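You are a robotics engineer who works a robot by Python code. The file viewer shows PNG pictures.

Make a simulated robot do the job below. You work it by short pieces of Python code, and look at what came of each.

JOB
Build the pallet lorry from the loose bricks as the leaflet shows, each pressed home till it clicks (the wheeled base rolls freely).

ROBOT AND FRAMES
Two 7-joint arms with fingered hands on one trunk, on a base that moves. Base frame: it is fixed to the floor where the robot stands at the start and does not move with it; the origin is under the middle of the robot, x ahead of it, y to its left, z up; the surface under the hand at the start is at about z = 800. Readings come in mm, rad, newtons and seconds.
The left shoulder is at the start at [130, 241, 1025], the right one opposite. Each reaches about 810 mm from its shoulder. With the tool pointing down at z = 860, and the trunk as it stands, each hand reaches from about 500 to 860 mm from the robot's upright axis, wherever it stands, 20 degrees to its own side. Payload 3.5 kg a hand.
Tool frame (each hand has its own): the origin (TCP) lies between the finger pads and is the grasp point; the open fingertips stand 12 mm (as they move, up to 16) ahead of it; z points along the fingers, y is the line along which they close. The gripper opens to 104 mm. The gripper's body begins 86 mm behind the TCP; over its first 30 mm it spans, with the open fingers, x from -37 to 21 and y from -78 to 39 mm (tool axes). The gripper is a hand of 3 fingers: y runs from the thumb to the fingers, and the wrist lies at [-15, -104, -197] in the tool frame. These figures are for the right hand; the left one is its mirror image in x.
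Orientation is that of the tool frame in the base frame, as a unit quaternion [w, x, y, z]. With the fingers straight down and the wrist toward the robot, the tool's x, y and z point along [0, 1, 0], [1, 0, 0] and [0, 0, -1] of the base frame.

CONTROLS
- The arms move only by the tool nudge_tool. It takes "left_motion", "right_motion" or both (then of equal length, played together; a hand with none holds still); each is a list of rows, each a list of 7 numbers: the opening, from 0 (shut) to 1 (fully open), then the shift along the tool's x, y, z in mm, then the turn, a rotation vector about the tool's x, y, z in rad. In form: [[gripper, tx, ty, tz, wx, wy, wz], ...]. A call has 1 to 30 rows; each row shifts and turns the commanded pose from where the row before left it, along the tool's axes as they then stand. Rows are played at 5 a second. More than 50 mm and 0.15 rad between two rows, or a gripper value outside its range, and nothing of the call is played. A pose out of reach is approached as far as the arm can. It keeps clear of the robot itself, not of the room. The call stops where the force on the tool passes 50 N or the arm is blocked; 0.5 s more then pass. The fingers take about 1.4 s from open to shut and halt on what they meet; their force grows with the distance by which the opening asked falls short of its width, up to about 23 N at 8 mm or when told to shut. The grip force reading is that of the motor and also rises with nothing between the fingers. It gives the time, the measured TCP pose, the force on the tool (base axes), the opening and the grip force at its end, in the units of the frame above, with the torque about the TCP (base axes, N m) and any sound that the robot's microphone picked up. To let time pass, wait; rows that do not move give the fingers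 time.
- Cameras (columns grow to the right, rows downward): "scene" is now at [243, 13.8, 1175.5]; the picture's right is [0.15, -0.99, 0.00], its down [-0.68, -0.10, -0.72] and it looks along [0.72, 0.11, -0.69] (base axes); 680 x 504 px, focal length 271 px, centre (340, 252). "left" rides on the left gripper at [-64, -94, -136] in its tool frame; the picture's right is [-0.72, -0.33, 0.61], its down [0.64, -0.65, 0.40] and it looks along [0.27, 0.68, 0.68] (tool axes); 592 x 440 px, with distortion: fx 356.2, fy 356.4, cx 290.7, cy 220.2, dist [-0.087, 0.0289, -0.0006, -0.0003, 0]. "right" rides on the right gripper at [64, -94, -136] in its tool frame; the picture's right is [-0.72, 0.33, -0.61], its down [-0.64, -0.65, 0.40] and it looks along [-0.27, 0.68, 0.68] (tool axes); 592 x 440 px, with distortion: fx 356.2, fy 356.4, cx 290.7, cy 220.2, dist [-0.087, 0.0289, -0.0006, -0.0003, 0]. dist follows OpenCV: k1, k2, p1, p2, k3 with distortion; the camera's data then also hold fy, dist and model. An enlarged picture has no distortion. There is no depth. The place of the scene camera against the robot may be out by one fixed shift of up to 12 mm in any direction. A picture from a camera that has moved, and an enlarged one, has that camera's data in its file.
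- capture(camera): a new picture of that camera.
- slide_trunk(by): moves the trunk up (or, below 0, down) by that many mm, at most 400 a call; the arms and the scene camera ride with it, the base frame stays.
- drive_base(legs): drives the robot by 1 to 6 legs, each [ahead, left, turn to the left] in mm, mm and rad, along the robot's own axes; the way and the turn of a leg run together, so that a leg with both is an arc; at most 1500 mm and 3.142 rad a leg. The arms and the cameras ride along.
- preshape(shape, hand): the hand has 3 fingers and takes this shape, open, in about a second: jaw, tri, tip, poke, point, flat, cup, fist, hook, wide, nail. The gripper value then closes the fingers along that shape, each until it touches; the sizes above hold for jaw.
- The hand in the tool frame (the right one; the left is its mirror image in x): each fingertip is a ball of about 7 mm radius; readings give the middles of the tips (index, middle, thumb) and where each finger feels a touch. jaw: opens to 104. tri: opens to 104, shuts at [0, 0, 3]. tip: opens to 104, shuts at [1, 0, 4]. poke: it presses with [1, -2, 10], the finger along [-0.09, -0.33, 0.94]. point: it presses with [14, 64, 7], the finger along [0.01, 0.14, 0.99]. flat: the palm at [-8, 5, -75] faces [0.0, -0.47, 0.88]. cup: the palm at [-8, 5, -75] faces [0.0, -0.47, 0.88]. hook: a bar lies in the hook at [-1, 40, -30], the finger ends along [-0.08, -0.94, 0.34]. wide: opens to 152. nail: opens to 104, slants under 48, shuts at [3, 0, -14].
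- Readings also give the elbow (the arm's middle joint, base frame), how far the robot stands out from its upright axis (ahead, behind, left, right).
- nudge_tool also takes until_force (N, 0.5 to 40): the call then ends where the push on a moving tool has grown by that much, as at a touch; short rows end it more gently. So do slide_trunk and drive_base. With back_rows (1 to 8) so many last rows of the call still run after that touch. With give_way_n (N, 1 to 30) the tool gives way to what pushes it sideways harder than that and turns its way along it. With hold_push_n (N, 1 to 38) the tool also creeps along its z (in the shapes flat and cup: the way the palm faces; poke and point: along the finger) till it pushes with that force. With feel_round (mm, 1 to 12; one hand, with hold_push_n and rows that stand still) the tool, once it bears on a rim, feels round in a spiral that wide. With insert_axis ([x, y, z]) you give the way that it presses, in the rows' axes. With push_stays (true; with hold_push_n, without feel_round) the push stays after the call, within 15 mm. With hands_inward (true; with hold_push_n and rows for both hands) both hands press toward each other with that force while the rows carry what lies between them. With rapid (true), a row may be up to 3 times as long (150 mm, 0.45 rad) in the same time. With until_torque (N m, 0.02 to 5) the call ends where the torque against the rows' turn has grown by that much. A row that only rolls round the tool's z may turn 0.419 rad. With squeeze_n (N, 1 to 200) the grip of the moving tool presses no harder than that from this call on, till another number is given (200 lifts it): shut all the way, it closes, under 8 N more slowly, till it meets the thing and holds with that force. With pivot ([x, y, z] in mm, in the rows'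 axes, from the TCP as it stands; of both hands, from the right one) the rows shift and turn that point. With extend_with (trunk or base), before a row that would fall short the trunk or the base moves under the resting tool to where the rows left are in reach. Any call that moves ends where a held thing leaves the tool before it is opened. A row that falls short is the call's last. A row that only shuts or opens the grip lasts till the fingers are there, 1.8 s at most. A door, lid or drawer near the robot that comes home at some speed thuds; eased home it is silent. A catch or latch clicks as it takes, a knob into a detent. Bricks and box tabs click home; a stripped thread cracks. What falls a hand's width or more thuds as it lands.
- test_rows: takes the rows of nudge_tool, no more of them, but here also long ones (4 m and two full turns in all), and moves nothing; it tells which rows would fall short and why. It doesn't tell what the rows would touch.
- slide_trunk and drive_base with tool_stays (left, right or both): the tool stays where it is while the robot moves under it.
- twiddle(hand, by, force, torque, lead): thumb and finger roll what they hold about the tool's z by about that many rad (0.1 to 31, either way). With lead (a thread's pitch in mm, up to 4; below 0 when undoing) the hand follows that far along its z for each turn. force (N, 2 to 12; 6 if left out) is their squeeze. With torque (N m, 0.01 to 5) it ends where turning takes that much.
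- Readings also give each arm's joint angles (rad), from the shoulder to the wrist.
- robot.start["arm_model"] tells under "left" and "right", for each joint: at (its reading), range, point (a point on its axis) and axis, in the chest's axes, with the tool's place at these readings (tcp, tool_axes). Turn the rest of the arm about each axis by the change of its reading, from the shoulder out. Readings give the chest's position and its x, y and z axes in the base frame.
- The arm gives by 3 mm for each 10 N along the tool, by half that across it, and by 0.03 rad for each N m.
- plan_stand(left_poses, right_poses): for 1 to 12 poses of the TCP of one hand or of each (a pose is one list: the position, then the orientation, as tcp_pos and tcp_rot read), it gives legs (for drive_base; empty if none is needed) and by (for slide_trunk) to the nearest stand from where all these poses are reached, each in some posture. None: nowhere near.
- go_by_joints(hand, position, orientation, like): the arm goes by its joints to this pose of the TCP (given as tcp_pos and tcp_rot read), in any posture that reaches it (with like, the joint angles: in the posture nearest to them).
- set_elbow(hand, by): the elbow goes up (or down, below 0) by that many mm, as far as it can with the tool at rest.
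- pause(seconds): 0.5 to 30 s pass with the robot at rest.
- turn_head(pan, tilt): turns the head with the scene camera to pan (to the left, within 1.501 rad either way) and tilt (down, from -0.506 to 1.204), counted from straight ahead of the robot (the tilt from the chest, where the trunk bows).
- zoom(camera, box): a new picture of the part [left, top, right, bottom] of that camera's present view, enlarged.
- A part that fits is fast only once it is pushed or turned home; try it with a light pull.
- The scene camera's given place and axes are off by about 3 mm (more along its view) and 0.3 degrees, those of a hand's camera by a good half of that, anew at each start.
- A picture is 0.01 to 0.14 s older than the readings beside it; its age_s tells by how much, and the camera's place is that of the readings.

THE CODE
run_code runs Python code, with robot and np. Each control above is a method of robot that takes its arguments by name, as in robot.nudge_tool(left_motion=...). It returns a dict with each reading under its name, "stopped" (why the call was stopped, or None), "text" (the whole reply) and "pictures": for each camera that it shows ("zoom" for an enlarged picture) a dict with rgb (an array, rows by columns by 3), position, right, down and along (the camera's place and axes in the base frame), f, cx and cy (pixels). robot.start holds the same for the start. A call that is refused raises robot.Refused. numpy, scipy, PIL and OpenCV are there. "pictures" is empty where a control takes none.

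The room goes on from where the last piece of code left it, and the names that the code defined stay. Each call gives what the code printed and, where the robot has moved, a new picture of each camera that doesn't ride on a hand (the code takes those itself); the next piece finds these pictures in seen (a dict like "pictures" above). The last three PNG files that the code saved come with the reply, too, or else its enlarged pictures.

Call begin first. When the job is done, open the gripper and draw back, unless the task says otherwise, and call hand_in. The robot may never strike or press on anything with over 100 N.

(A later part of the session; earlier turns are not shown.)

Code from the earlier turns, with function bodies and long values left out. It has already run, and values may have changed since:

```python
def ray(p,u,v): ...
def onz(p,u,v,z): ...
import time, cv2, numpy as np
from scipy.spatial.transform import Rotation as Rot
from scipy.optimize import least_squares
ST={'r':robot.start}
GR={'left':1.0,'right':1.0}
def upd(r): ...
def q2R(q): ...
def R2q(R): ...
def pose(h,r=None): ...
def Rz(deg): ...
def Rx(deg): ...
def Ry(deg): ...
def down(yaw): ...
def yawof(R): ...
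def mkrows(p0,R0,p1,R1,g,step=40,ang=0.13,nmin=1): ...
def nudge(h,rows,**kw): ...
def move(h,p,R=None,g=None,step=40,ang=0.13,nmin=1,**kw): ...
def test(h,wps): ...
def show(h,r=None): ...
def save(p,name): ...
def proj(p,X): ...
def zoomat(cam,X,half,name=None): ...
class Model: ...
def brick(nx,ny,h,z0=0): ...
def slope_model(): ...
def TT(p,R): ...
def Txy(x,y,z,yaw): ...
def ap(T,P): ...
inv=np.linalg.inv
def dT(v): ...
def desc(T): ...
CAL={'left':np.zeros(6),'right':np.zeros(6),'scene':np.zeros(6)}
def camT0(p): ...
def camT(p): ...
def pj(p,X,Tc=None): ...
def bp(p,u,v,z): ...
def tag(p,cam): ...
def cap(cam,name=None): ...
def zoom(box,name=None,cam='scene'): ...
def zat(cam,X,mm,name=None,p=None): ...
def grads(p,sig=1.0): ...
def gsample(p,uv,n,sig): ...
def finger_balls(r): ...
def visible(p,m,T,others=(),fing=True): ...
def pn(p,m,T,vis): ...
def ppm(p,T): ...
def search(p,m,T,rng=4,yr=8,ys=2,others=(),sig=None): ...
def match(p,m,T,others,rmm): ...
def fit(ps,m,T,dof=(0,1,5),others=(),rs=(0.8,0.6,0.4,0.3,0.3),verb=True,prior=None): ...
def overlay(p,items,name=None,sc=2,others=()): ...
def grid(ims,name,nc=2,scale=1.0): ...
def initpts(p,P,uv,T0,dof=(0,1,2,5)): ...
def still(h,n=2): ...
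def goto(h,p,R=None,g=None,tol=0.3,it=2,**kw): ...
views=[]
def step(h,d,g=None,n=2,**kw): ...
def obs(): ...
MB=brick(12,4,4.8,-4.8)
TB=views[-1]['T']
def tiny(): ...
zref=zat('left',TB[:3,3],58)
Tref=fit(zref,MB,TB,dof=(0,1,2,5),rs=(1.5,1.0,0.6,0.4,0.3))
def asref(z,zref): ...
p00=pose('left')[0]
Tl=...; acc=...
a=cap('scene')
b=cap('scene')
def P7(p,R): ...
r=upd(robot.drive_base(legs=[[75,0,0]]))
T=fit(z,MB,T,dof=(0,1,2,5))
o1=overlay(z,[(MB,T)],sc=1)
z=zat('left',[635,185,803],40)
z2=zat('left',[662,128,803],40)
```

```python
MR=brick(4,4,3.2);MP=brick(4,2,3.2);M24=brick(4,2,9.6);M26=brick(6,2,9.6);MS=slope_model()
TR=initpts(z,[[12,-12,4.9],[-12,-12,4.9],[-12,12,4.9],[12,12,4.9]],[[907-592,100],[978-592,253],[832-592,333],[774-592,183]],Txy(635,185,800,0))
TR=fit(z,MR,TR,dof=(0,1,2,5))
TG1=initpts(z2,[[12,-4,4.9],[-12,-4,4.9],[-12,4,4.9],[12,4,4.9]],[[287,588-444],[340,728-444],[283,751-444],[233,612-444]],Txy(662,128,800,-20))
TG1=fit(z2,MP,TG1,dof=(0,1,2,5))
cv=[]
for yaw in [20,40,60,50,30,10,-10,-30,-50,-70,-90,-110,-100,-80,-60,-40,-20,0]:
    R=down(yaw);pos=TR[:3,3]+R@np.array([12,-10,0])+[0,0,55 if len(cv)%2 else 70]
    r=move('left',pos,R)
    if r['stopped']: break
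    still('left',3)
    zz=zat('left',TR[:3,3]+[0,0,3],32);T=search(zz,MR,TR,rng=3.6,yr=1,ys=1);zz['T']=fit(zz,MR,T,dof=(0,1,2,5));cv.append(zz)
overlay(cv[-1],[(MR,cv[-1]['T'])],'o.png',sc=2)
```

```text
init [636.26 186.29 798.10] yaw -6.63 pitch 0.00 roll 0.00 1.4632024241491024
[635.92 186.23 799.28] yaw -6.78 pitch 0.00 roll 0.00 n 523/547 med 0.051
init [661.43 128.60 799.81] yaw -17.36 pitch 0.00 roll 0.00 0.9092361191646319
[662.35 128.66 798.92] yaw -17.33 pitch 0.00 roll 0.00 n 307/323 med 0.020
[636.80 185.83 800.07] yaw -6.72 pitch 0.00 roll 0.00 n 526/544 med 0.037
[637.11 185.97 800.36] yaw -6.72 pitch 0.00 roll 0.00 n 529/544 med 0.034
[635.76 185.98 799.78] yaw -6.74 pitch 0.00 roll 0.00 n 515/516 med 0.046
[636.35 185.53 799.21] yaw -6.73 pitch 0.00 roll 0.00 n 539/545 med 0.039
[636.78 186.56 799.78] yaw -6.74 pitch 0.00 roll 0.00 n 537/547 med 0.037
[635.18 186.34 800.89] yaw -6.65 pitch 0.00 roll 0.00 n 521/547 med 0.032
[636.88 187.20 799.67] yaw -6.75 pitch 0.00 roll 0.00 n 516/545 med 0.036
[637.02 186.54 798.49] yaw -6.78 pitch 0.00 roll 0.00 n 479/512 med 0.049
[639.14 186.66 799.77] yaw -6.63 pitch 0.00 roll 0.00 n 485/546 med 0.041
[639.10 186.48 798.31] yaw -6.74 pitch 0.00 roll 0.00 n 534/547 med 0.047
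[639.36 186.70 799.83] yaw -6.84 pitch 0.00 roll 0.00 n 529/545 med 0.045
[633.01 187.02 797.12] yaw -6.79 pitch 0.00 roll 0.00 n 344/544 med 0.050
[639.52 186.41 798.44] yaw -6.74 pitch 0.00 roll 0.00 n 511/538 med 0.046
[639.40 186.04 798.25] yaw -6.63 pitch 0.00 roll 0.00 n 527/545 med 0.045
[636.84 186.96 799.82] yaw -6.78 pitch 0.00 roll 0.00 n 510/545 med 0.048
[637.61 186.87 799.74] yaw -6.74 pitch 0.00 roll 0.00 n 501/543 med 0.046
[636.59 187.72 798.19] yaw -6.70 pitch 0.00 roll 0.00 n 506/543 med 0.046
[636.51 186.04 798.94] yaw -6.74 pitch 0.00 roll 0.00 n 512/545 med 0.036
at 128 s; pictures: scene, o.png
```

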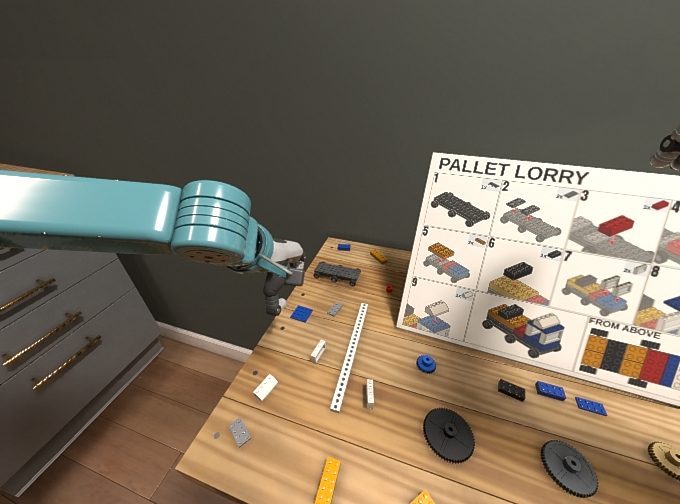

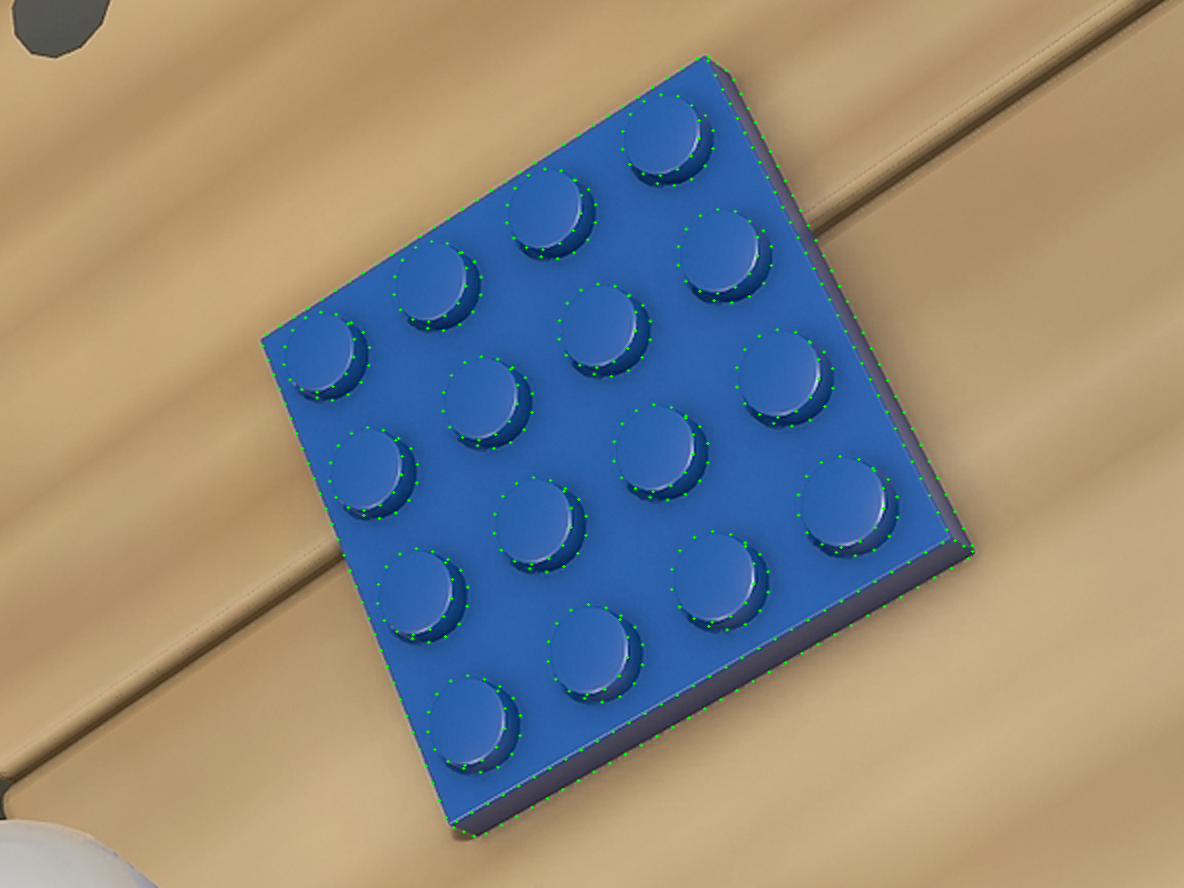

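```python
def brickp(nx,ny,h,rt,sh,rb,gap,z0=0,dz=0):
    m=Model();m.box([-4*nx+gap,-4*ny+gap,z0+dz],[4*nx-gap,4*ny-gap,z0+h])
    for i in range(nx):
        for j in range(ny):
            x,y,z=8*i-4*nx+4,8*j-4*ny+4,z0+h
            m.cyls.append((x,y,z,z+sh,min(rt,rb)));m.circ([x,y,z+sh],rt,k=1);m.circ([x,y,z],rb,k=2)
    return m.done()
good=[c for i,c in enumerate(cv) if i!=11]
par=np.array([2.4,1.7,2.4,0.1,0.0])
for itn in range(3):
    m=brickp(4,4,3.2,*par[:4],dz=par[4]);A=[];b=[];
    rows=[]
    for c in good:
        c['T']=fit(c,m,c['T'],dof=(0,1,2,5),verb=False,rs=(0.4,0.3))
        P,q,n,w,k=match(c,m,c['T'],(),0.35)
        rows.append((c,P,q,n,w,k))
    def deform(P,d):
        P=P.copy();top=P[:,2]>4;cx=np.clip(np.floor(P[:,:2]/8),-2,1)*8+4;rad=P[:,:2]-cx;rn=np.linalg.norm(rad,axis=1)
        edge=np.abs(P[:,:2]).max(1)>15.3;sb=~edge&~top
        P[top,:2]+=rad[top]/rn[top,None]*d[0];P[top,2]+=d[1];P[sb,:2]+=rad[sb]/rn[sb,None]*d[2]
        P[:,:2]-=np.sign(P[:,:2])*(np.abs(P[:,:2])>15.6)*d[3];P[P[:,2]<0.45,2]+=d[4]
        return P
    def res(x):
        out=[]
        for i,(c,P,q,n,w,k) in enumerate(rows):
            v=x[5+4*i:9+4*i];T=TT(c['T'][:3,3]+v[:3],Rz(v[3])@c['T'][:3,:3])
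            out.append(((pj(c,ap(T,deform(P,x[:5])))-q)*n).sum(1)*w/k)
        return np.concatenate(out)
    s=least_squares(res,np.zeros(5+4*len(rows)),loss='cauchy',f_scale=0.06,max_nfev=15);par+=s.x[:5]
    print(par,np.median(abs(s.fun)))
A=[];b=[]
for c in good:
    R=pose('left',c['r'])[1]
    A+= [np.r_[1,0,R[0,:2]],np.r_[0,1,R[1,:2]]];b+=list(c['T'][:2,3])
x,*_=np.linalg.lstsq(np.array(A),np.array(b),rcond=None);print(x,np.std(np.array(A)@x-b),'z',np.mean([c['T'][2,3] for c in good]))
TC=[inv(TT(*pose('left',c['r'])))@camT0(c) for c in cv+views]
print(np.mean([t[:3,3] for t in TC],0),np.std([t[:3,3] for t in TC],0));print(Rot.from_matrix([t[:3,:3] for t in TC]).mean().as_matrix())
for c in good[:8]: fit(c,m,c['T'],dof=range(6))
tiny()
```

```text
[2.299 1.673 2.354 0.143 0.157] 0.024163956267927236
[2.291 1.658 2.349 0.145 0.16 ] 0.017805651827150864
[2.29  1.658 2.348 0.145 0.162] 0.016289441742594484
[637.725 185.506   1.044  -1.286] 0.5867471710084026 z 799.9564803537354
[ -63.06   -94.709 -135.413] [1.097 1.087 0.97 ]
[[-0.719  0.641  0.269]
 [-0.326 -0.653  0.684]
 [ 0.613  0.404  0.678]]
[636.59 185.62 800.51] yaw -6.70 pitch -0.04 roll 0.14 n 548/557 med 0.020
[636.98 185.69 800.80] yaw -6.69 pitch 0.11 roll 0.10 n 545/554 med 0.022
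[635.75 185.71 800.23] yaw -6.72 pitch 0.09 roll 0.12 n 517/518 med 0.022
[636.28 185.24 799.64] yaw -6.69 pitch 0.22 roll 0.04 n 547/555 med 0.023
[636.63 186.36 800.16] yaw -6.68 pitch 0.10 roll 0.26 n 541/548 med 0.020
[634.96 186.21 801.24] yaw -6.58 pitch -0.01 roll 0.27 n 529/548 med 0.024
[636.51 187.12 800.21] yaw -6.69 pitch 0.16 roll 0.19 n 531/555 med 0.019
[636.69 186.56 798.95] yaw -6.76 pitch -0.04 roll 0.08 n 495/526 med 0.020
at 128 s; pictures: t.png
```

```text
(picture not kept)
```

```python
lib4=r'''
RT,SH,RB,GAP,DZ=2.29,1.66,2.35,0.145,0.16
def addstud(m,x,y,z):
    m.cyls.append((x,y,z,z+SH,RT));m.circ([x,y,z+SH],RT,k=1);m.circ([x,y,z],RB,k=2)
def brick(nx,ny,h,z0=0):
    m=Model();m.box([-4*nx+GAP,-4*ny+GAP,z0+DZ],[4*nx-GAP,4*ny-GAP,z0+h])
    for i in range(nx):
        for j in range(ny): addstud(m,8*i-4*nx+4,8*j-4*ny+4,z0+h)
    m.dim=(nx,ny,h);return m.done()
MR=brick(4,4,3.2);MP=brick(4,2,3.2);M24=brick(4,2,9.6);M26=brick(6,2,9.6);MW=brick(4,1,19.2);MB=brick(12,4,4.8,-4.8)
_R=np.array([[-0.719,0.641,0.269],[-0.326,-0.653,0.684],[0.613,0.404,0.678]]);_U,_,_V=np.linalg.svd(_R);_R=_U@_V
_e=np.array([1.04,-1.29,0])
TCAM=TT(np.array([-63.3,-94.5,-135.5])-_e,_R)
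CAL['left']=np.r_[_R.T@(-_e),0,0,0]
def tool(p): return camT(p)@inv(TCAM)
def score(ps,m,T,others=()):
    if isinstance(ps,dict): ps=[ps]
    out=[]
    for p in ps:
        vis=visible(p,m,T,others)
        if vis.sum()<3: continue
        uv,n=pn(p,m,T,vis);out.append(np.sqrt(np.minimum(gsample(p,uv[None],n[None],1.0)[0],10)))
    return np.concatenate(out).mean()
def find(p,m,T,rng=4,yr=6,ys=2,others=(),dof=(0,1,2,5),dzs=(-1.5,0,1.5),verb=True):
    c=camT(p)[:3,3];d=T[:3,3]-c;d/=-d[2];best=(-1,None)
    for dz in (dzs if 2 in dof else (0,)):
        T1=search(p,m,TT(T[:3,3]-d*dz,T[:3,:3]),rng,yr,ys,others)
        T1=fit(p,m,T1,dof,others,rs=(0.8,0.6,0.4),verb=False);s=score(p,m,T1,others)
        if s>best[0]: best=(s,T1)
    T=fit(p,m,best[1],dof,others,rs=(0.4,0.3,0.25),verb=verb)
    return T
'''
open('lib4.py','w').write(lib4); exec(lib4)
for v in views: v['T']=fit(v,MB,v['T'],dof=(0,1,2,5))
TB=TT(np.mean([v['T'][:3,3] for v in views],0),views[0]['T'][:3,:3]);print(desc(TB))
def wheels(r,zc,y1,y2,xs=(-40,0,40)):
    m=Model()
    for x in xs:
        for y in (y1,y2,-y1,-y2):
            for a in np.arange(36)*np.pi/18:
                m.P.append([x+r*np.cos(a),y,zc+r*np.sin(a)]);m.T.append([-np.sin(a),0,np.cos(a)]);m.K.append(0)
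    return m.done()
ims=[overlay(v,[(wheels(7.5,-8,17.5,25.5),v['T']),(MB,v['T'])],sc=1.5) for v in (views[2],views[4])]
grid(ims,'o.png')
```

```text
[759.53 151.01 814.50] yaw 86.13 pitch 0.00 roll 0.00 n 604/1378 med 0.078
[758.99 150.76 815.71] yaw 86.25 pitch 0.00 roll 0.00 n 794/1431 med 0.065
[760.11 150.13 816.20] yaw 86.30 pitch 0.00 roll 0.00 n 1017/1350 med 0.076
[759.74 149.52 814.93] yaw 86.23 pitch 0.00 roll 0.00 n 944/1385 med 0.056
[759.54 149.17 816.28] yaw 86.39 pitch 0.00 roll 0.00 n 567/1424 med 0.084
[759.58 150.12 815.52] yaw 86.13 pitch 0.00 roll 0.00
at 128 s; pictures: o.png
```

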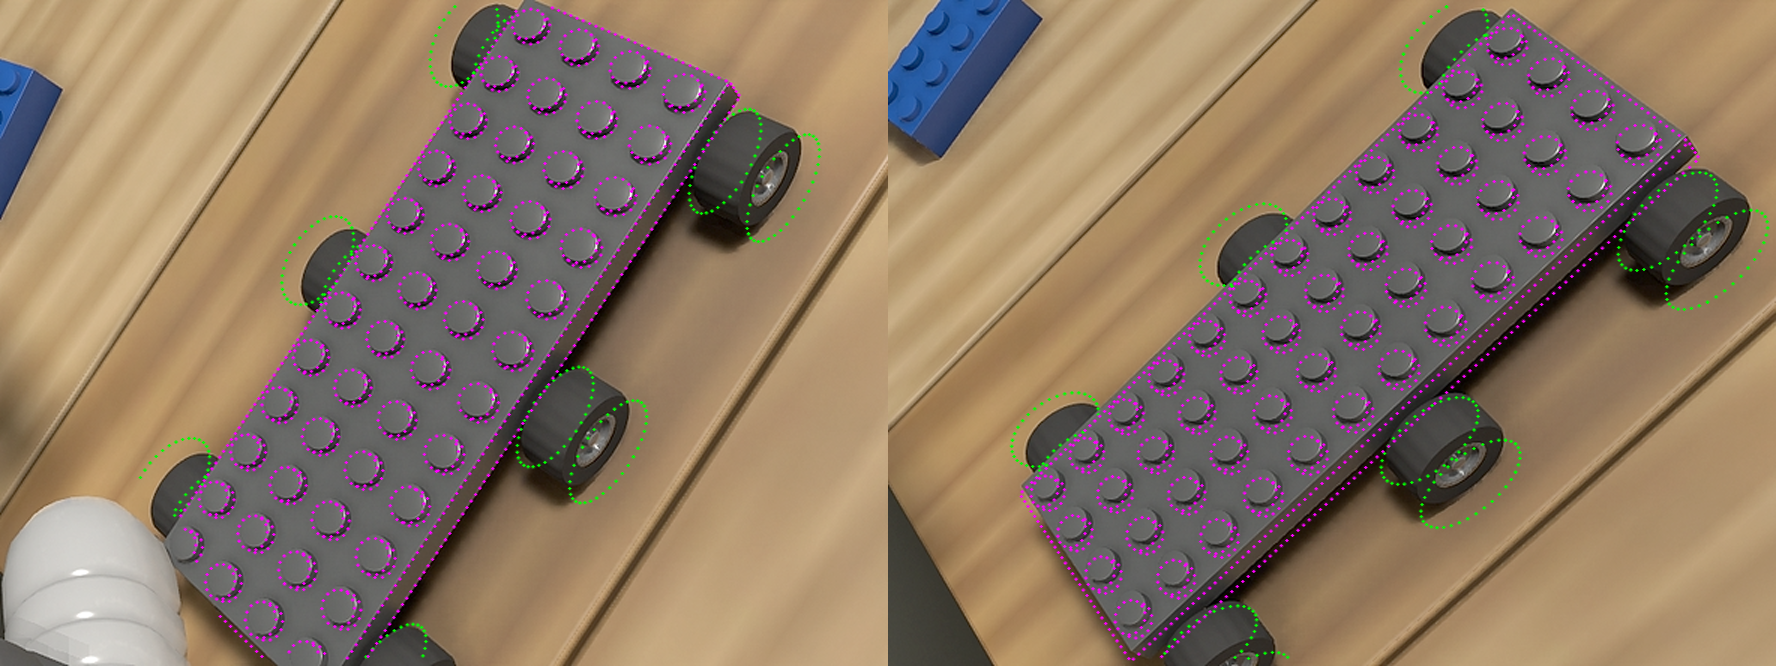

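```python
for v in views: v['T']=find(v,MB,v['T'],rng=2.4,yr=0,ys=1)
TB=TT(np.mean([v['T'][:3,3] for v in views],0),views[0]['T'][:3,:3]);print(desc(TB))
from scipy.optimize import minimize
def ws(x):
    m=wheels(*x);o=[]
    for v in views:
        vis=visible(v,m,v['T'],[(MB,v['T'])]);uv,n=pn(v,m,v['T'],vis);o.append(np.sqrt(gsample(v,uv[None],n[None],2.0)[0]))
    return -np.concatenate(o).mean()
best=min([minimize(ws,x0,method='Nelder-Mead',options=dict(maxfev=200,initial_simplex=np.array(x0)+np.vstack([np.zeros(4),0.4*np.eye(4)]))) for x0 in ([7,-8.5,17,23.2],[7.2,-8,16.8,23])],key=lambda s:s.fun)
print(best.x,best.fun)
for th in [3.2,4.0,4.4,4.8,5.2,5.6,6.0,6.4]:
    m=Model();m.line([-45,15.86,-th],[45,15.86,-th]);m.done()
    print(th,np.mean([score(v,m,v['T']) for v in views]))
overlay(views[4],[(wheels(*best.x),views[4]['T']),(MB,views[4]['T'])],'o.png',sc=1.5);
```

```text
[760.28 150.11 814.74] yaw 86.16 pitch 0.00 roll 0.00 n 1288/1394 med 0.051
[759.86 150.47 815.87] yaw 86.25 pitch 0.00 roll 0.00 n 1350/1434 med 0.052
[760.60 149.75 815.23] yaw 86.27 pitch 0.00 roll 0.00 n 1226/1359 med 0.050
[759.65 148.89 815.13] yaw 86.25 pitch 0.00 roll 0.00 n 1282/1386 med 0.052
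[760.67 148.39 815.77] yaw 86.23 pitch 0.00 roll 0.00 n 1264/1429 med 0.049
[760.21 149.52 815.35] yaw 86.16 pitch 0.00 roll 0.00
[ 6.782 -8.99  16.965 23.217] -2.8448858231066287
3.2 1.197993087802706
4.0 2.2203363046091478
4.4 2.8082642440452
4.8 2.835786531858644
5.2 2.7493541990526498
5.6 2.4777082257453085
6.0 1.7103848954483574
6.4 1.9384998626147403
at 128 s; pictures: o.png
```

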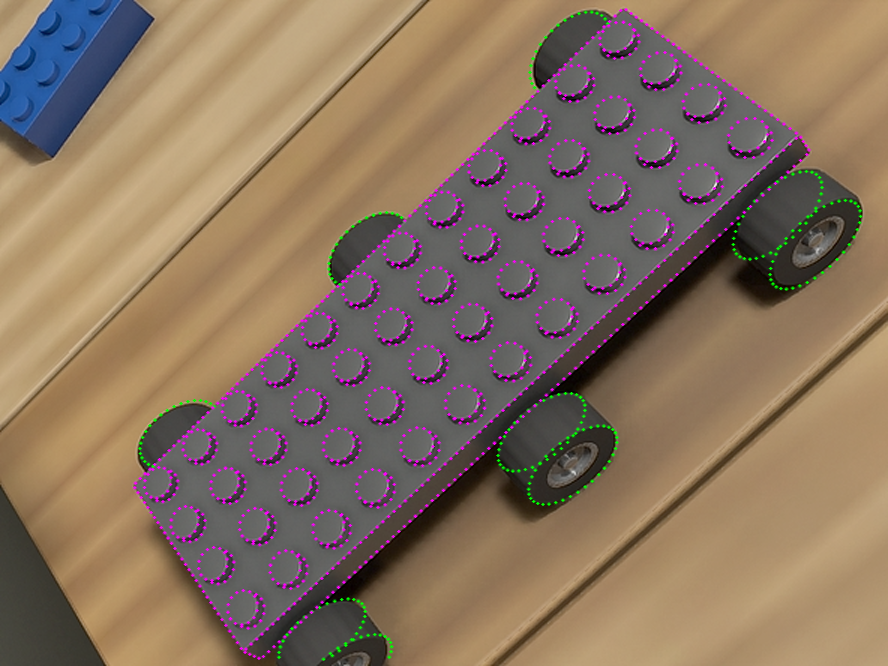

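```python
lib5=r'''
def look(m,T,mm=30,rng=3.3,yr=2,others=(),dof=(0,1,2,5),verb=True,name=None,dzs=(-1.5,0,1.5)):
    z=zat('left',ap(T,[0,0,m.dim[2]*0.7]),mm);T1=find(z,m,T,rng=rng,yr=yr,ys=2 if yr else 1,others=others,dof=dof,verb=verb,dzs=dzs);z['T']=T1
    z['rel']=inv(tool(z))@T1
    if name: overlay(z,[(m,T1)],name,sc=1.5,others=others)
    return z
def rel(h,d=(0,0,0),rv=(0,0,0),g=None,n=2,stepmm=40,ang=0.13,**kw):
    # shift d (world axes) and turn rv (world axes, rad) about the TCP, from the commanded pose
    p,R=pose(h);g=GR[h] if g is None else g
    rows=mkrows(p,R,p+np.array(d,float),Rot.from_rotvec(rv).as_matrix()@R,g,stepmm,ang)
    return nudge(h,rows+[[g,0,0,0,0,0,0]]*n,**kw)
def sound(r):
    return [l for l in r['text'].split('\n') if not l.startswith(('left_','right_','t:','trunk','robot x','stands','chest','head'))]
def tips(): 
    r=ST['r'];return np.array(r['left_fingertips'])
'''
open('lib5.py','w').write(lib5); exec(lib5)
TG1=Txy(663,128,800,-17.3)
R=down(-17.3);PC=np.array([-2.2,-0.3,-6.0])
nudge('left',[[0.40,0,0,0,0,0,0]])
move('left',TG1[:3,3]-R@PC+[0,0,30],R);still('left')
move('left',TG1[:3,3]-R@PC+[0,0,12],R);still('left');show('left');print(tips())
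z=look(MP,TG1,mm=36,name='o.png');print(z['rel'][:3,3], desc(tool(z)))
```

```text
left t 131.6 p [665.  129.8 806.8] yaw -17.41 tilt 0.11 F [0.1, -0.3, -0.3] w 41.8 gf 0.1
[[ -1.9  27.6 -13.6]
 [  8.9  -3.9 -47.5]
 [ -0.9 -28.8 -14.5]]
[663.46 128.40 798.37] yaw -17.29 pitch 0.00 roll 0.00 n 271/281 med 0.029
[-2.794  0.451  6.595] [663.87 131.20 804.96] yaw 72.56 pitch 0.04 roll -179.94
at 132 s; pictures: scene, o.png
```

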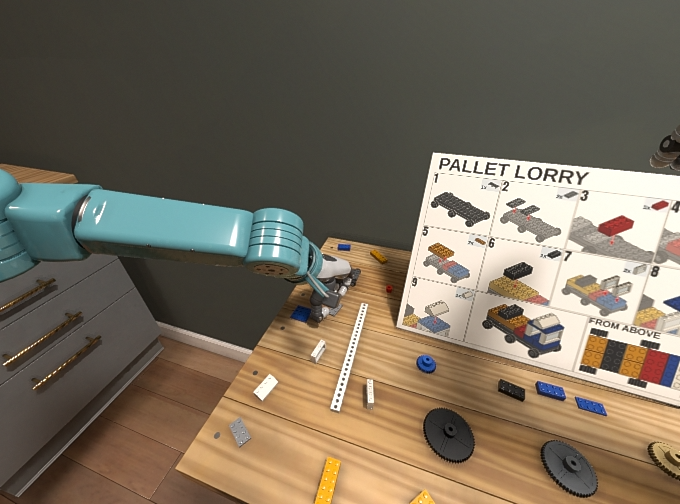

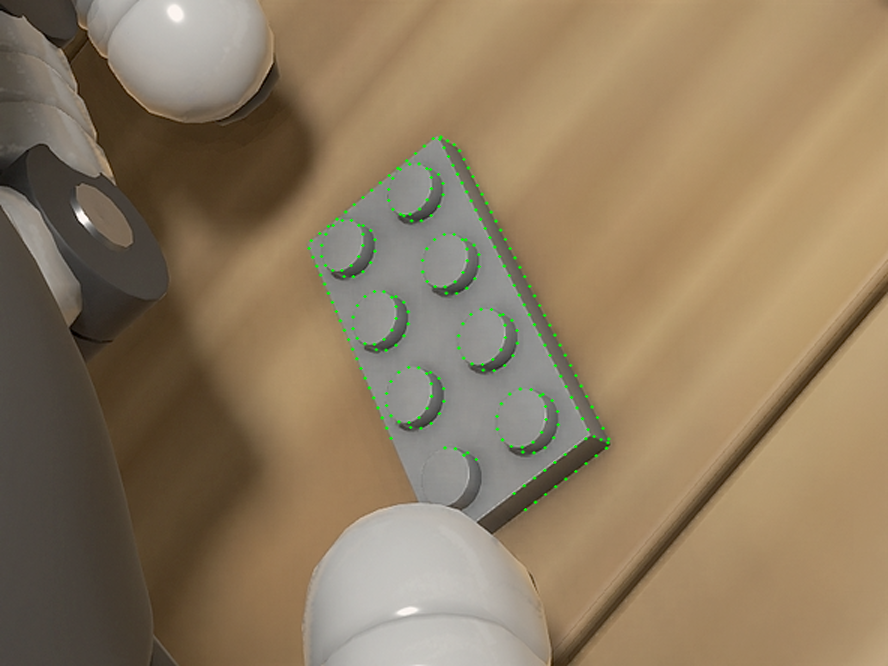

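```python
g=GR['left']
nudge('left',[[g,-1.0,0.6,7,0,0,0],[g,0,0,0,0,0,0]])
r=nudge('left',[[g,0,0,1,0,0,0]]*10,until_force=2.5);show('left');print(sound(r))
r=still('left',3);show('left');print(tips(),sound(r))
z=look(MP,z['T'],mm=36,name='o.png');print(z['rel'][:3,3], desc(tool(z)))
```

```text
STOPPED stopped in row 9 (left hand): the force on the tool changed by as much as was asked; the commanded pose now lies on the row's line, as far along as the tool got
left t 134.6 p [666.1 129.5 794.9] yaw -17.41 tilt 0.16 F [0.1, 0.0, 0.6] w 42.9 gf 0.0
["left joints allow a turn about the tool's z of: [2.618, -2.793]", "stopped in row 9 (left hand): the force on the tool changed by as much as was asked; the commanded pose now lies on the row's line, as far along as the tool got"]
left t 135.8 p [666.2 129.5 793.5] yaw -17.41 tilt 0.11 F [-0.4, 0.3, 0.6] w 42.9 gf 0.0
[[ -1.9  27.6 -13.6]
 [  8.9  -3.9 -47.5]
 [ -2.2 -28.8 -15. ]] ["left joints allow a turn about the tool's z of: [2.618, -2.618]"]
[664.15 127.47 799.48] yaw -17.31 pitch 0.00 roll 0.00 n 284/296 med 0.027
[-3.259 -1.175 -6.161] [666.24 130.22 793.31] yaw 72.53 pitch 0.06 roll -179.93
at 136 s; pictures: scene, o.png
```

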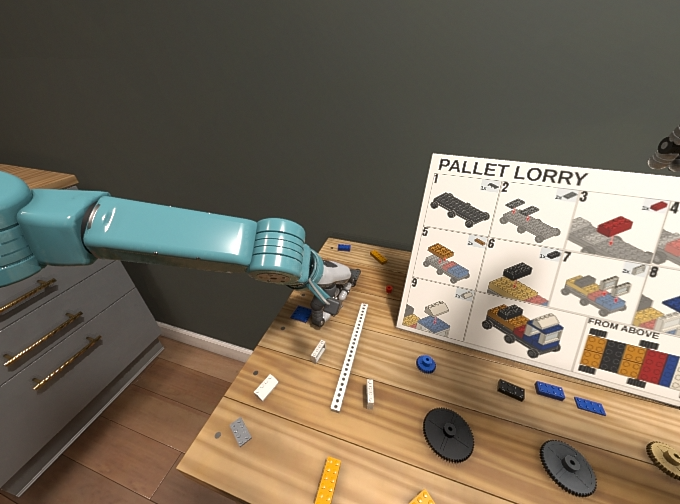

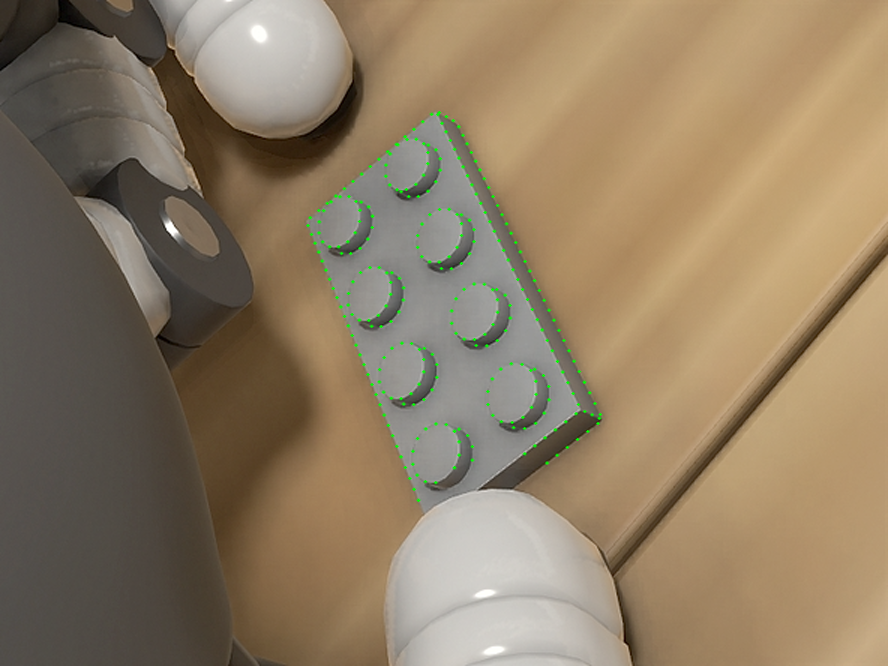

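```python
nudge('left',[[g,-1.1,-0.8,-1,0,0,0],[g,0,0,0,0,0,0]])
r=nudge('left',[[g,0,0,0,0,0,0]]*4,hold_push_n=3);show('left');print(sound(r)[1:])
r=nudge('left',[[0,0,0,0,0,0,0]]*3,hold_push_n=3,squeeze_n=6);show('left');print(tips(),sound(r))
z=look(MP,z['T'],mm=36,dof=range(6));print(desc(z['rel']));o1=overlay(z,[(MP,z['T'])],sc=1)
r=nudge('left',[[0,0,0,-8,0,0,0]]*2+[[0,0,0,0,0,0,0]]*2);show('left');print(tips(),sound(r))
def held(m,relT,mm=36,verb=True,rng=2.4,yr=4,others=()):
    p=cap('left');z=look(m,tool(p)@relT,mm=mm,dof=range(6),verb=verb,rng=rng,yr=yr,others=others,dzs=(-1,0,1));return z
z=held(MP,z['rel']);print(desc(z['rel']));o2=overlay(z,[(MP,z['T'])],sc=1)
grid([o1,o2],'o.png')
```

```text
left t 137.6 p [665.4 128.2 792.5] yaw -17.41 tilt 0.16 F [0.0, 0.9, 2.7] w 42.7 gf 0.1
[]
left t 138.9 p [666.1 127.6 793.4] yaw -17.41 tilt 0.16 F [0.4, 0.3, 3.3] w 26.2 gf 5.7
[[ -2.2  19.5 -14.4]
 [  8.8  -4.  -46.4]
 [ -2.8 -23.2 -14.8]] ["left joints allow a turn about the tool's z of: [2.618, -2.793]"]
[662.18 127.90 800.16] yaw -17.43 pitch -0.01 roll 0.23 n 214/221 med 0.023
[-1.45 -2.14 -6.35] yaw 89.97 pitch -0.09 roll -179.62
left t 139.9 p [664.2 129.5 807.6] yaw -17.41 tilt 0.11 F [0.0, -0.1, -0.7] w 25.5 gf 5.9
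[[ -2.   19.9 -13.1]
 [  9.   -3.9 -55.5]
 [ -1.2 -21.5 -15.5]] ["left joints allow a turn about the tool's z of: [2.618, -2.793]"]
[663.06 128.80 814.32] yaw -16.64 pitch 0.53 roll 5.17 n 219/231 med 0.021
[-1.42 -0.97 -5.54] yaw 89.27 pitch -0.50 roll -174.67
at 140 s; pictures: scene, o.png
```

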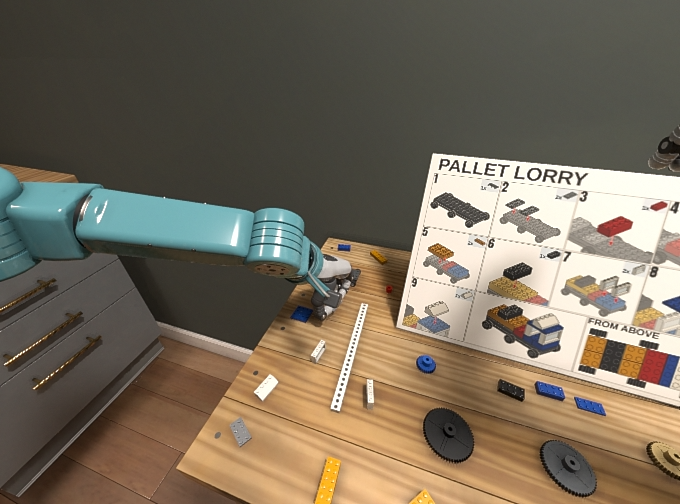

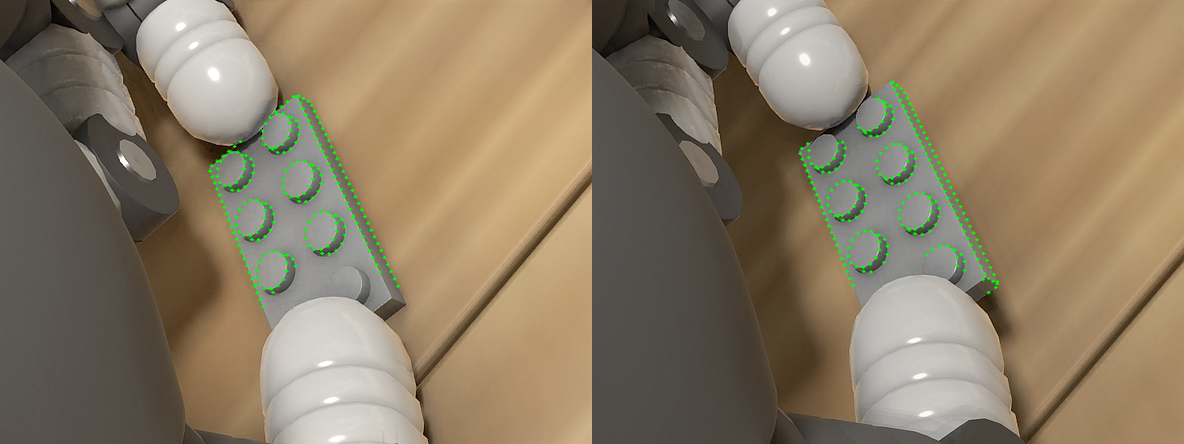

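```python
lib6=r'''
from matplotlib.path import Path as _P
'''
lib6=r'''
HANDPOLY=np.array([(-50,190),(170,135),(215,160),(222,215),(262,290),(275,335),(330,362),(350,385),(345,420),(290,500),(-50,500)],np.float32)
_HM=np.zeros((700,900),np.uint8);cv2.fillPoly(_HM,[(HANDPOLY+100).astype(np.int32)],1)
if 'visible0' not in globals(): visible0=visible
def visible(p,m,T,others=(),fing=True):
    vis=visible0(p,m,T,others,fing)
    if p['cam']=='left':
        raw=dict(p,f=356.2,fy=356.4,cx=290.7,cy=220.2,dist=1);uv=pj(raw,ap(T,m.P))+100
        vis&=_HM[np.clip(uv[:,1],0,699).astype(int),np.clip(uv[:,0],0,899).astype(int)]==0
    return vis
def combine(items):
    M=Model()
    for m,T in items:
        M.P+=list(ap(T,m.P));M.T+=list(m.T@T[:3,:3].T);M.K+=list(m.K)
        for N,d in m.polys:
            N2=N@T[:3,:3].T;M.polys.append((N2,d+N2@T[:3,3]))
        for c in m.C:
            q=ap(T,[c[0],c[1],c[2]]);M.cyls.append((q[0],q[1],q[2],q[2]+c[3]-c[2],c[4]))
    M.done();M.dim=(12,4,0)
    keep=~M.hits(M.P,np.array([0,0,500.]))|~M.hits(M.P,np.array([0,500,100.]))|~M.hits(M.P,np.array([0,-500,100.]))|~M.hits(M.P,np.array([500,0,100.]))|~M.hits(M.P,np.array([-500,0,100.]))
    M.P=M.P[keep];M.T=M.T[keep];M.K=M.K[keep];return M
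W={}
def both(m,Lt,mm=42,wide=False,verb=False,name=None,hdof=range(6)):
    # one picture: held part (W['rel']) and lorry (W['TL']); gives the part's pose against its seat
    p=cap('left');Tp=tool(p)@W['rel'];TL=W['TL']
    X=(ap(Tp,[0,0,m.dim[2]*0.6])+ap(TL@Lt,[0,0,0]))/2
    z=zat('left',X,mm,p=p);Tp=tool(z)@W['rel']
    Tp=fit(z,m,Tp,hdof,rs=(1.0,0.8,0.6,0.4,0.3,0.25),verb=False)
    if wide or score(z,m,Tp)<W.get('sc',0)*0.93:
        T2=find(z,m,tool(z)@W['rel'],rng=2.4,yr=4,dof=hdof,verb=False,dzs=(-1,0,1))
        if score(z,m,T2)>score(z,m,Tp): Tp=T2
    W['sc']=score(z,m,Tp)
    TL=TT(TL[:3,3],Rz(np.degrees(np.arctan2(TL[1,0],TL[0,0]))))
    TL=find(z,W['ML'],TL,rng=3.3,yr=2 if wide else 0,ys=1,others=[(m,Tp)],verb=verb)
    W['rel']=inv(tool(z))@Tp;W['TL']=TL;W['z']=z;W['Tp']=Tp
    E=inv(TL@Lt)@Tp;z['E']=E
    print('seat err',desc(E),'| sc %.2f %.2f'%(W['sc'],score(z,W['ML'],TL,[(m,Tp)])),'| L %.1f %.1f %.1f %.2f'%(*TL[:3,3],np.degrees(np.arctan2(TL[1,0],TL[0,0]))))
    if name: overlay(z,[(m,Tp),(W['ML'],TL)],name,sc=1.5)
    return z
def toward(z,Lt,h,level=1.0,n=2,off=(0,0),**kw):
    # move so that the held part stands h over its seat
    Tt=tool(z);G=W['TL']@Lt@Txy(off[0],off[1],h,0)
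    rv=Rot.from_matrix(G[:3,:3]@W['Tp'][:3,:3].T).as_rotvec();rv[:2]*=level
    if np.linalg.norm(rv)<0.005: rv=rv*0
    Rn=Rot.from_rotvec(rv).as_matrix()@Tt[:3,:3]
    pn_=G[:3,3]-Rn@W['rel'][:3,3]
    return rel('left',pn_-Tt[:3,3],rv,n=n,**kw)
'''
open('lib6.py','w').write(lib6); exec(lib6)
W['TL']=Txy(760.2,149.5,815.5,86.22-180);W['parts']=[(MB,np.eye(4))];W['ML']=combine(W['parts'])
z=held(MP,z['rel']);print(desc(z['rel']));W['rel']=z['rel']
Lt=Txy(-40,0,0,90)
G=W['TL']@Lt;print(desc(G))
nudge('left',[[0,0,0,-12,0,0,0]]*3)
Rg=down(-3.8);pg=G[:3,3]+[0,0,20]-Rg@W['rel'][:3,3]
move('left',pg+[0,0,15],Rg,step=20);move('left',pg,Rg,step=10);still('left');show('left')
z=both(MP,Lt,wide=True,name='o.png');print(desc(W['rel']))
```

```text
[663.10 128.80 814.29] yaw -16.66 pitch 0.48 roll 5.15 n 226/230 med 0.012
[-1.42 -0.94 -5.51] yaw 89.29 pitch -0.45 roll -174.69
[762.84 189.41 815.50] yaw -3.78 pitch 0.00 roll 0.00
left t 143.9 p [763.7 190.7 829.4] yaw -3.49 tilt 0.32 F [-0.1, 0.2, -0.4] w 25.1 gf 5.4
seat err [-0.92 1.11 19.11] yaw 0.26 pitch -0.79 roll 9.31 | sc 2.89 2.70 | L 760.4 149.5 814.9 -93.74
[-1.17 -1.25 -5.26] yaw 90.11 pitch 0.41 roll -170.76
at 144 s; pictures: scene, o.png
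```

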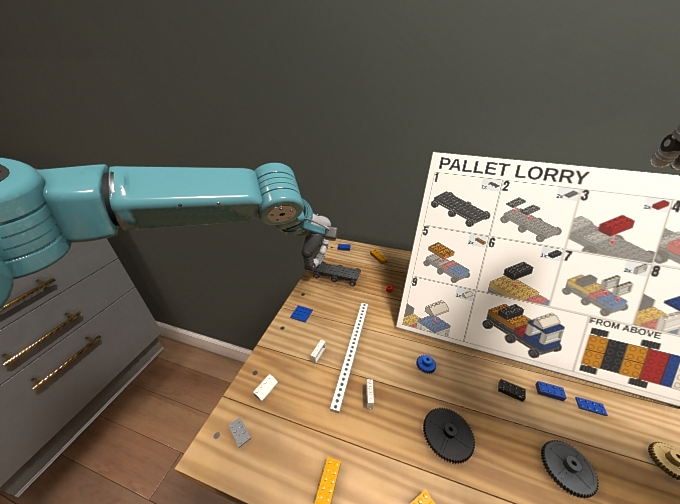

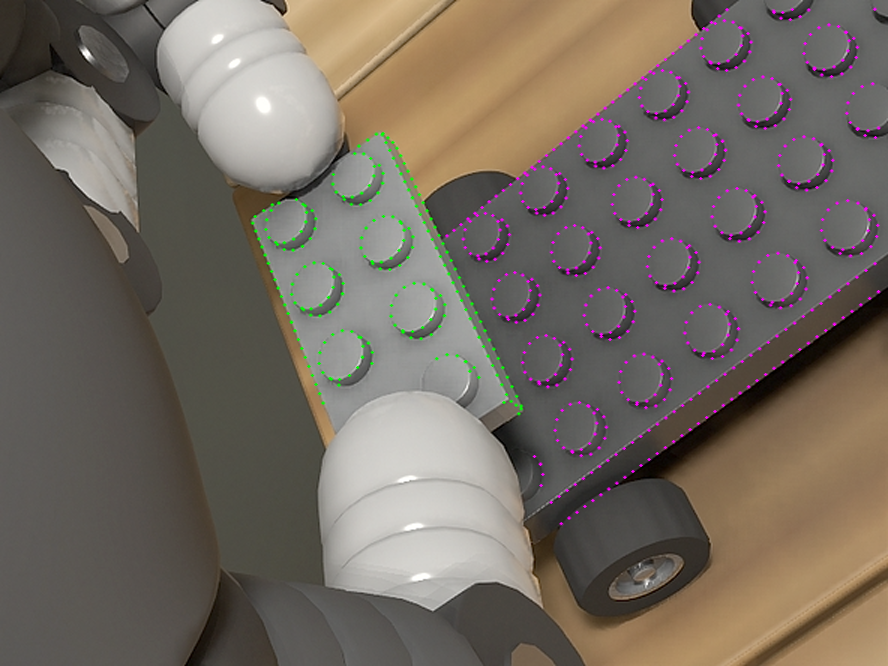

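```python
toward(z,Lt,7);z=both(MP,Lt)
toward(z,Lt,4);z=both(MP,Lt,name='o.png');print(desc(W['rel']));show('left')
```

```text
seat err [-0.23 0.39 7.63] yaw -0.35 pitch 0.44 roll 0.19 | sc 2.89 2.74 | L 760.0 148.4 815.2 -93.68
seat err [0.25 -0.52 3.14] yaw 0.21 pitch -0.26 roll 0.19 | sc 2.90 2.73 | L 760.2 150.1 815.3 -93.75
[-1.18 -1.34 -5.32] yaw 90.10 pitch 0.30 roll -170.29
left t 145.5 p [764.4 187.2 813.4] yaw -3.43 tilt 9.67 F [0.0, 1.2, -0.3] w 25.1 gf 6.0
at 146 s; pictures: scene, o.png
```

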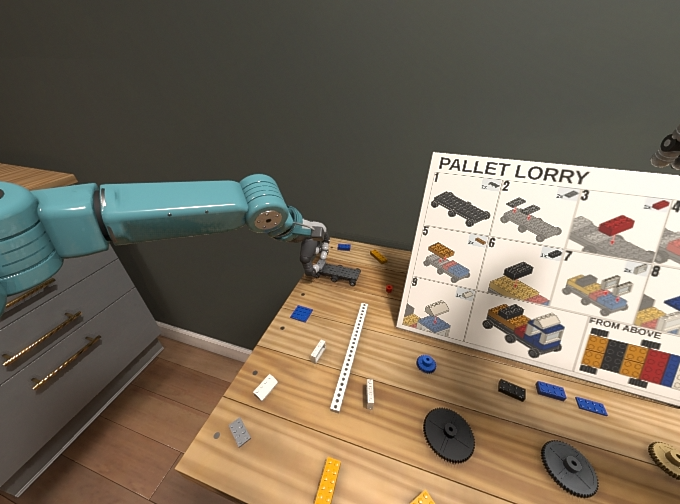

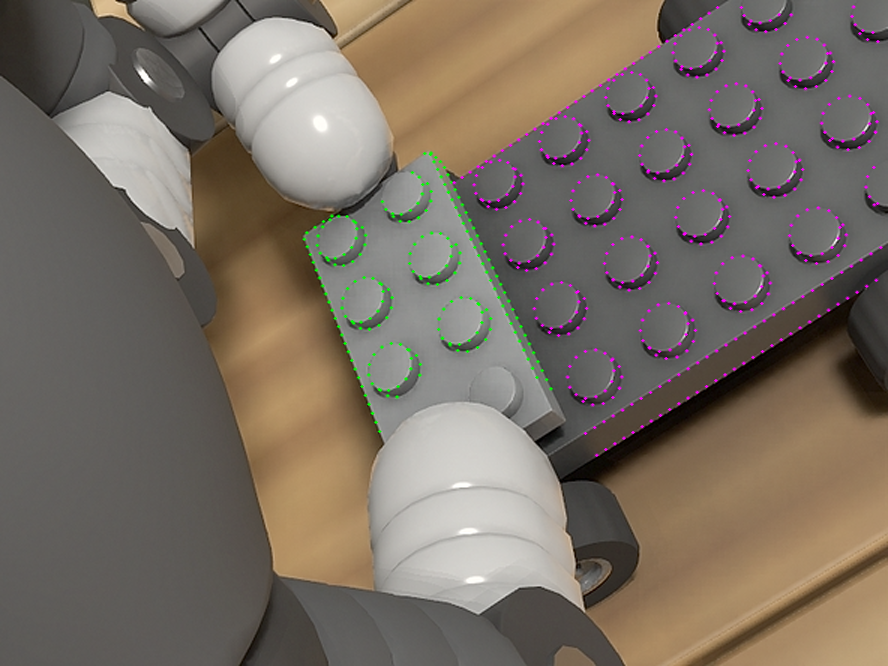

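```python
def fz(r): return np.array(r['left_ft_force'])
r=toward(z,Lt,2.4,level=0,n=3);z=both(MP,Lt);print(fz(r),sound(r)[1:])
for i in range(3):
    r=rel('left',[0,0,-1],n=3);z=both(MP,Lt);print(fz(r),sound(r)[1:],desc(W['rel']))
    if fz(r)[2]>3: break
overlay(z,[(MP,W['Tp']),(W['ML'],W['TL'])],'o.png',sc=1.5);
```

```text
seat err [-0.69 -0.70 2.14] yaw 0.22 pitch -0.24 roll 0.21 | sc 2.89 2.76 | L 761.0 147.8 816.3 -93.78
[-0.4 -0.5  0.7] []
seat err [0.20 0.04 1.19] yaw 0.02 pitch -0.39 roll -0.11 | sc 2.89 2.75 | L 761.5 148.3 815.6 -93.54
[-0.4  0.4  0.4] [] [-1.18 -1.30 -5.27] yaw 90.12 pitch 0.37 roll -170.58
seat err [0.19 0.04 1.16] yaw 0.00 pitch -0.39 roll -0.16 | sc 2.89 2.74 | L 761.5 148.2 815.6 -93.54
[0.  0.5 0.8] [] [-1.19 -1.29 -5.36] yaw 90.14 pitch 0.36 roll -170.62
seat err [-0.00 -0.00 1.39] yaw 0.02 pitch -0.01 roll -0.38 | sc 2.91 2.73 | L 760.4 148.8 815.7 -93.60
[ 2.6 -0.3  4. ] [] [-1.24 -1.17 -5.60] yaw 90.06 pitch 0.09 roll -170.91
at 149 s; pictures: scene, o.png
```

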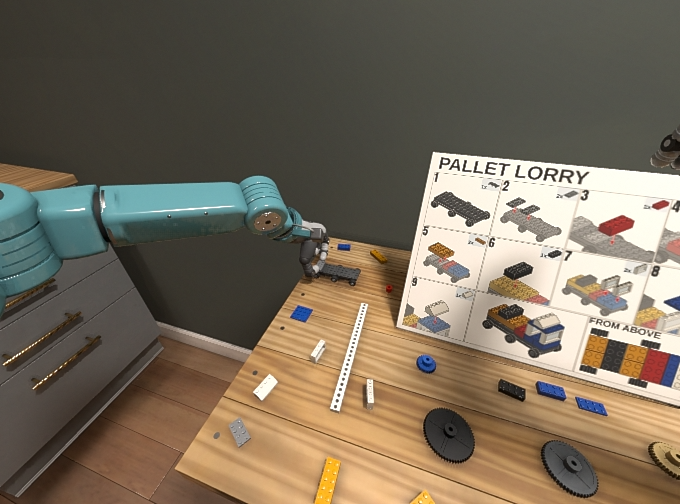

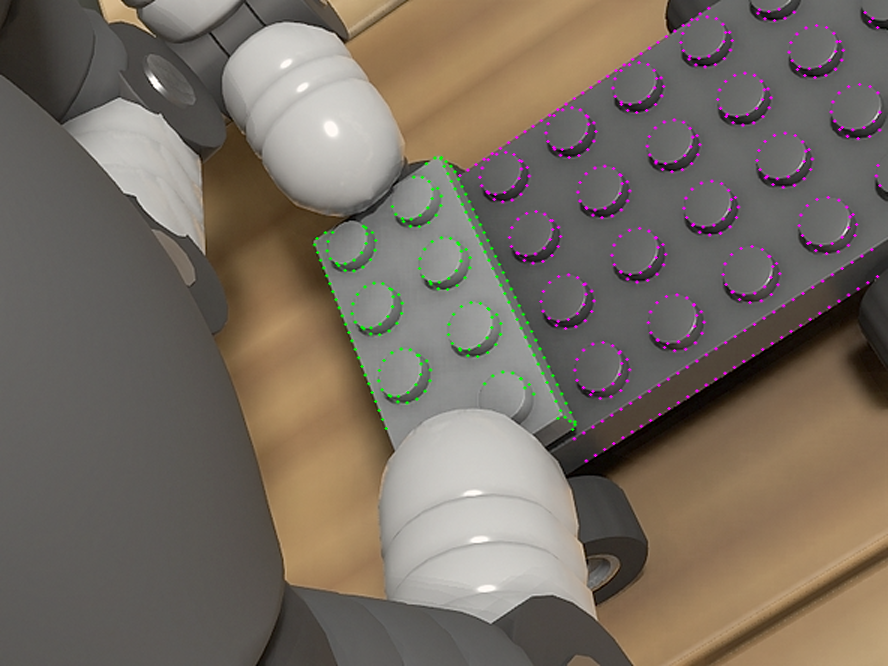

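```python
for i in range(6):
    r=rel('left',[0,0,-1],n=3);z=both(MP,Lt);print(fz(r),sound(r)[1:],desc(W['rel']),r['left_grip_width'])
    if fz(r)[2]>16 or 'click' in r['text'] or abs(z['E'][0,3])>1 or abs(z['E'][1,3])>1: break
overlay(z,[(MP,W['Tp']),(W['ML'],W['TL'])],'o.png',sc=1.5);
```

```text
seat err [1.12 -0.12 -0.57] yaw -2.02 pitch -0.05 roll -3.55 | sc 2.87 2.52 | L 760.8 148.4 817.6 -91.58
[0.7 0.5 4.5] [] [-1.36 -1.19 -5.84] yaw 90.07 pitch 0.15 roll -174.03 26.0
at 150 s; pictures: scene, o.png
```

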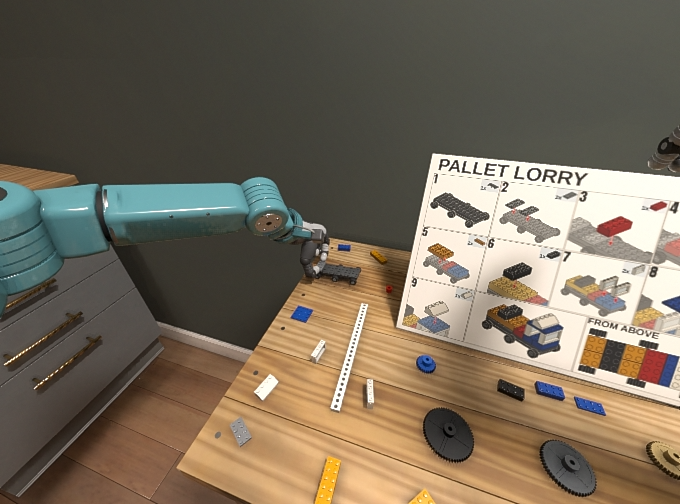

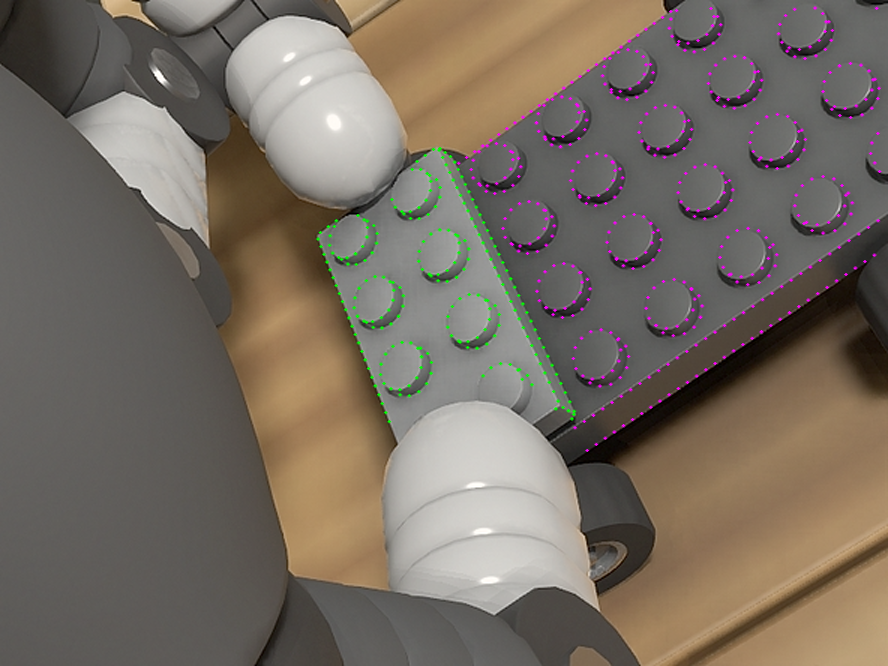

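```python
T6=fit(z,W['ML'],W['TL'],dof=range(6),others=[(MP,W['Tp'])],rs=(1.2,1,0.8,0.6,0.4,0.3));print(desc(inv(T6@Lt)@W['Tp']))
W['TL']=Txy(760.6,148.6,815.6,-93.6)
for i in range(2):
    r=rel('left',[0,0,1],n=3);z=both(MP,Lt);print(fz(r),sound(r)[1:],desc(W['rel']),r['left_grip_width'])
    T6=fit(z,W['ML'],W['TL'],dof=range(6),others=[(MP,W['Tp'])],rs=(1.2,1,0.8,0.6,0.4,0.3));print('  6dof',desc(inv(T6@Lt)@W['Tp']))
    if fz(r)[2]<2: break
overlay(z,[(MP,W['Tp']),(W['ML'],T6)],'o.png',sc=1.5);
```

```text
[760.42 148.27 818.21] yaw -93.59 pitch -3.53 roll 0.04 n 463/495 med 0.021
[0.08 0.04 1.25] yaw -0.02 pitch -0.00 roll -0.02
seat err [0.91 -0.02 -0.22] yaw -1.40 pitch -0.10 roll -2.54 | sc 2.87 2.57 | L 760.5 148.2 817.2 -92.22
[-0.4 -0.8  4. ] [] [-1.32 -1.21 -5.76] yaw 90.11 pitch 0.22 roll -173.04 26.0
[760.34 148.13 817.49] yaw -93.57 pitch -2.43 roll 0.01 n 470/507 med 0.023
  6dof [0.11 0.03 1.20] yaw -0.05 pitch -0.09 roll -0.10
seat err [0.11 0.02 1.19] yaw -0.01 pitch -0.16 roll -0.15 | sc 2.93 2.74 | L 759.7 148.6 816.0 -93.49
[ 1.5 -0.4  2.7] [] [-1.27 -1.25 -5.63] yaw 90.05 pitch 0.24 roll -170.73 25.5
[759.74 148.57 815.88] yaw -93.47 pitch 0.04 roll 0.14 n 478/509 med 0.022
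  6dof [0.05 0.01 1.29] yaw -0.04 pitch -0.02 roll -0.19
at 152 s; pictures: scene, o.png
```

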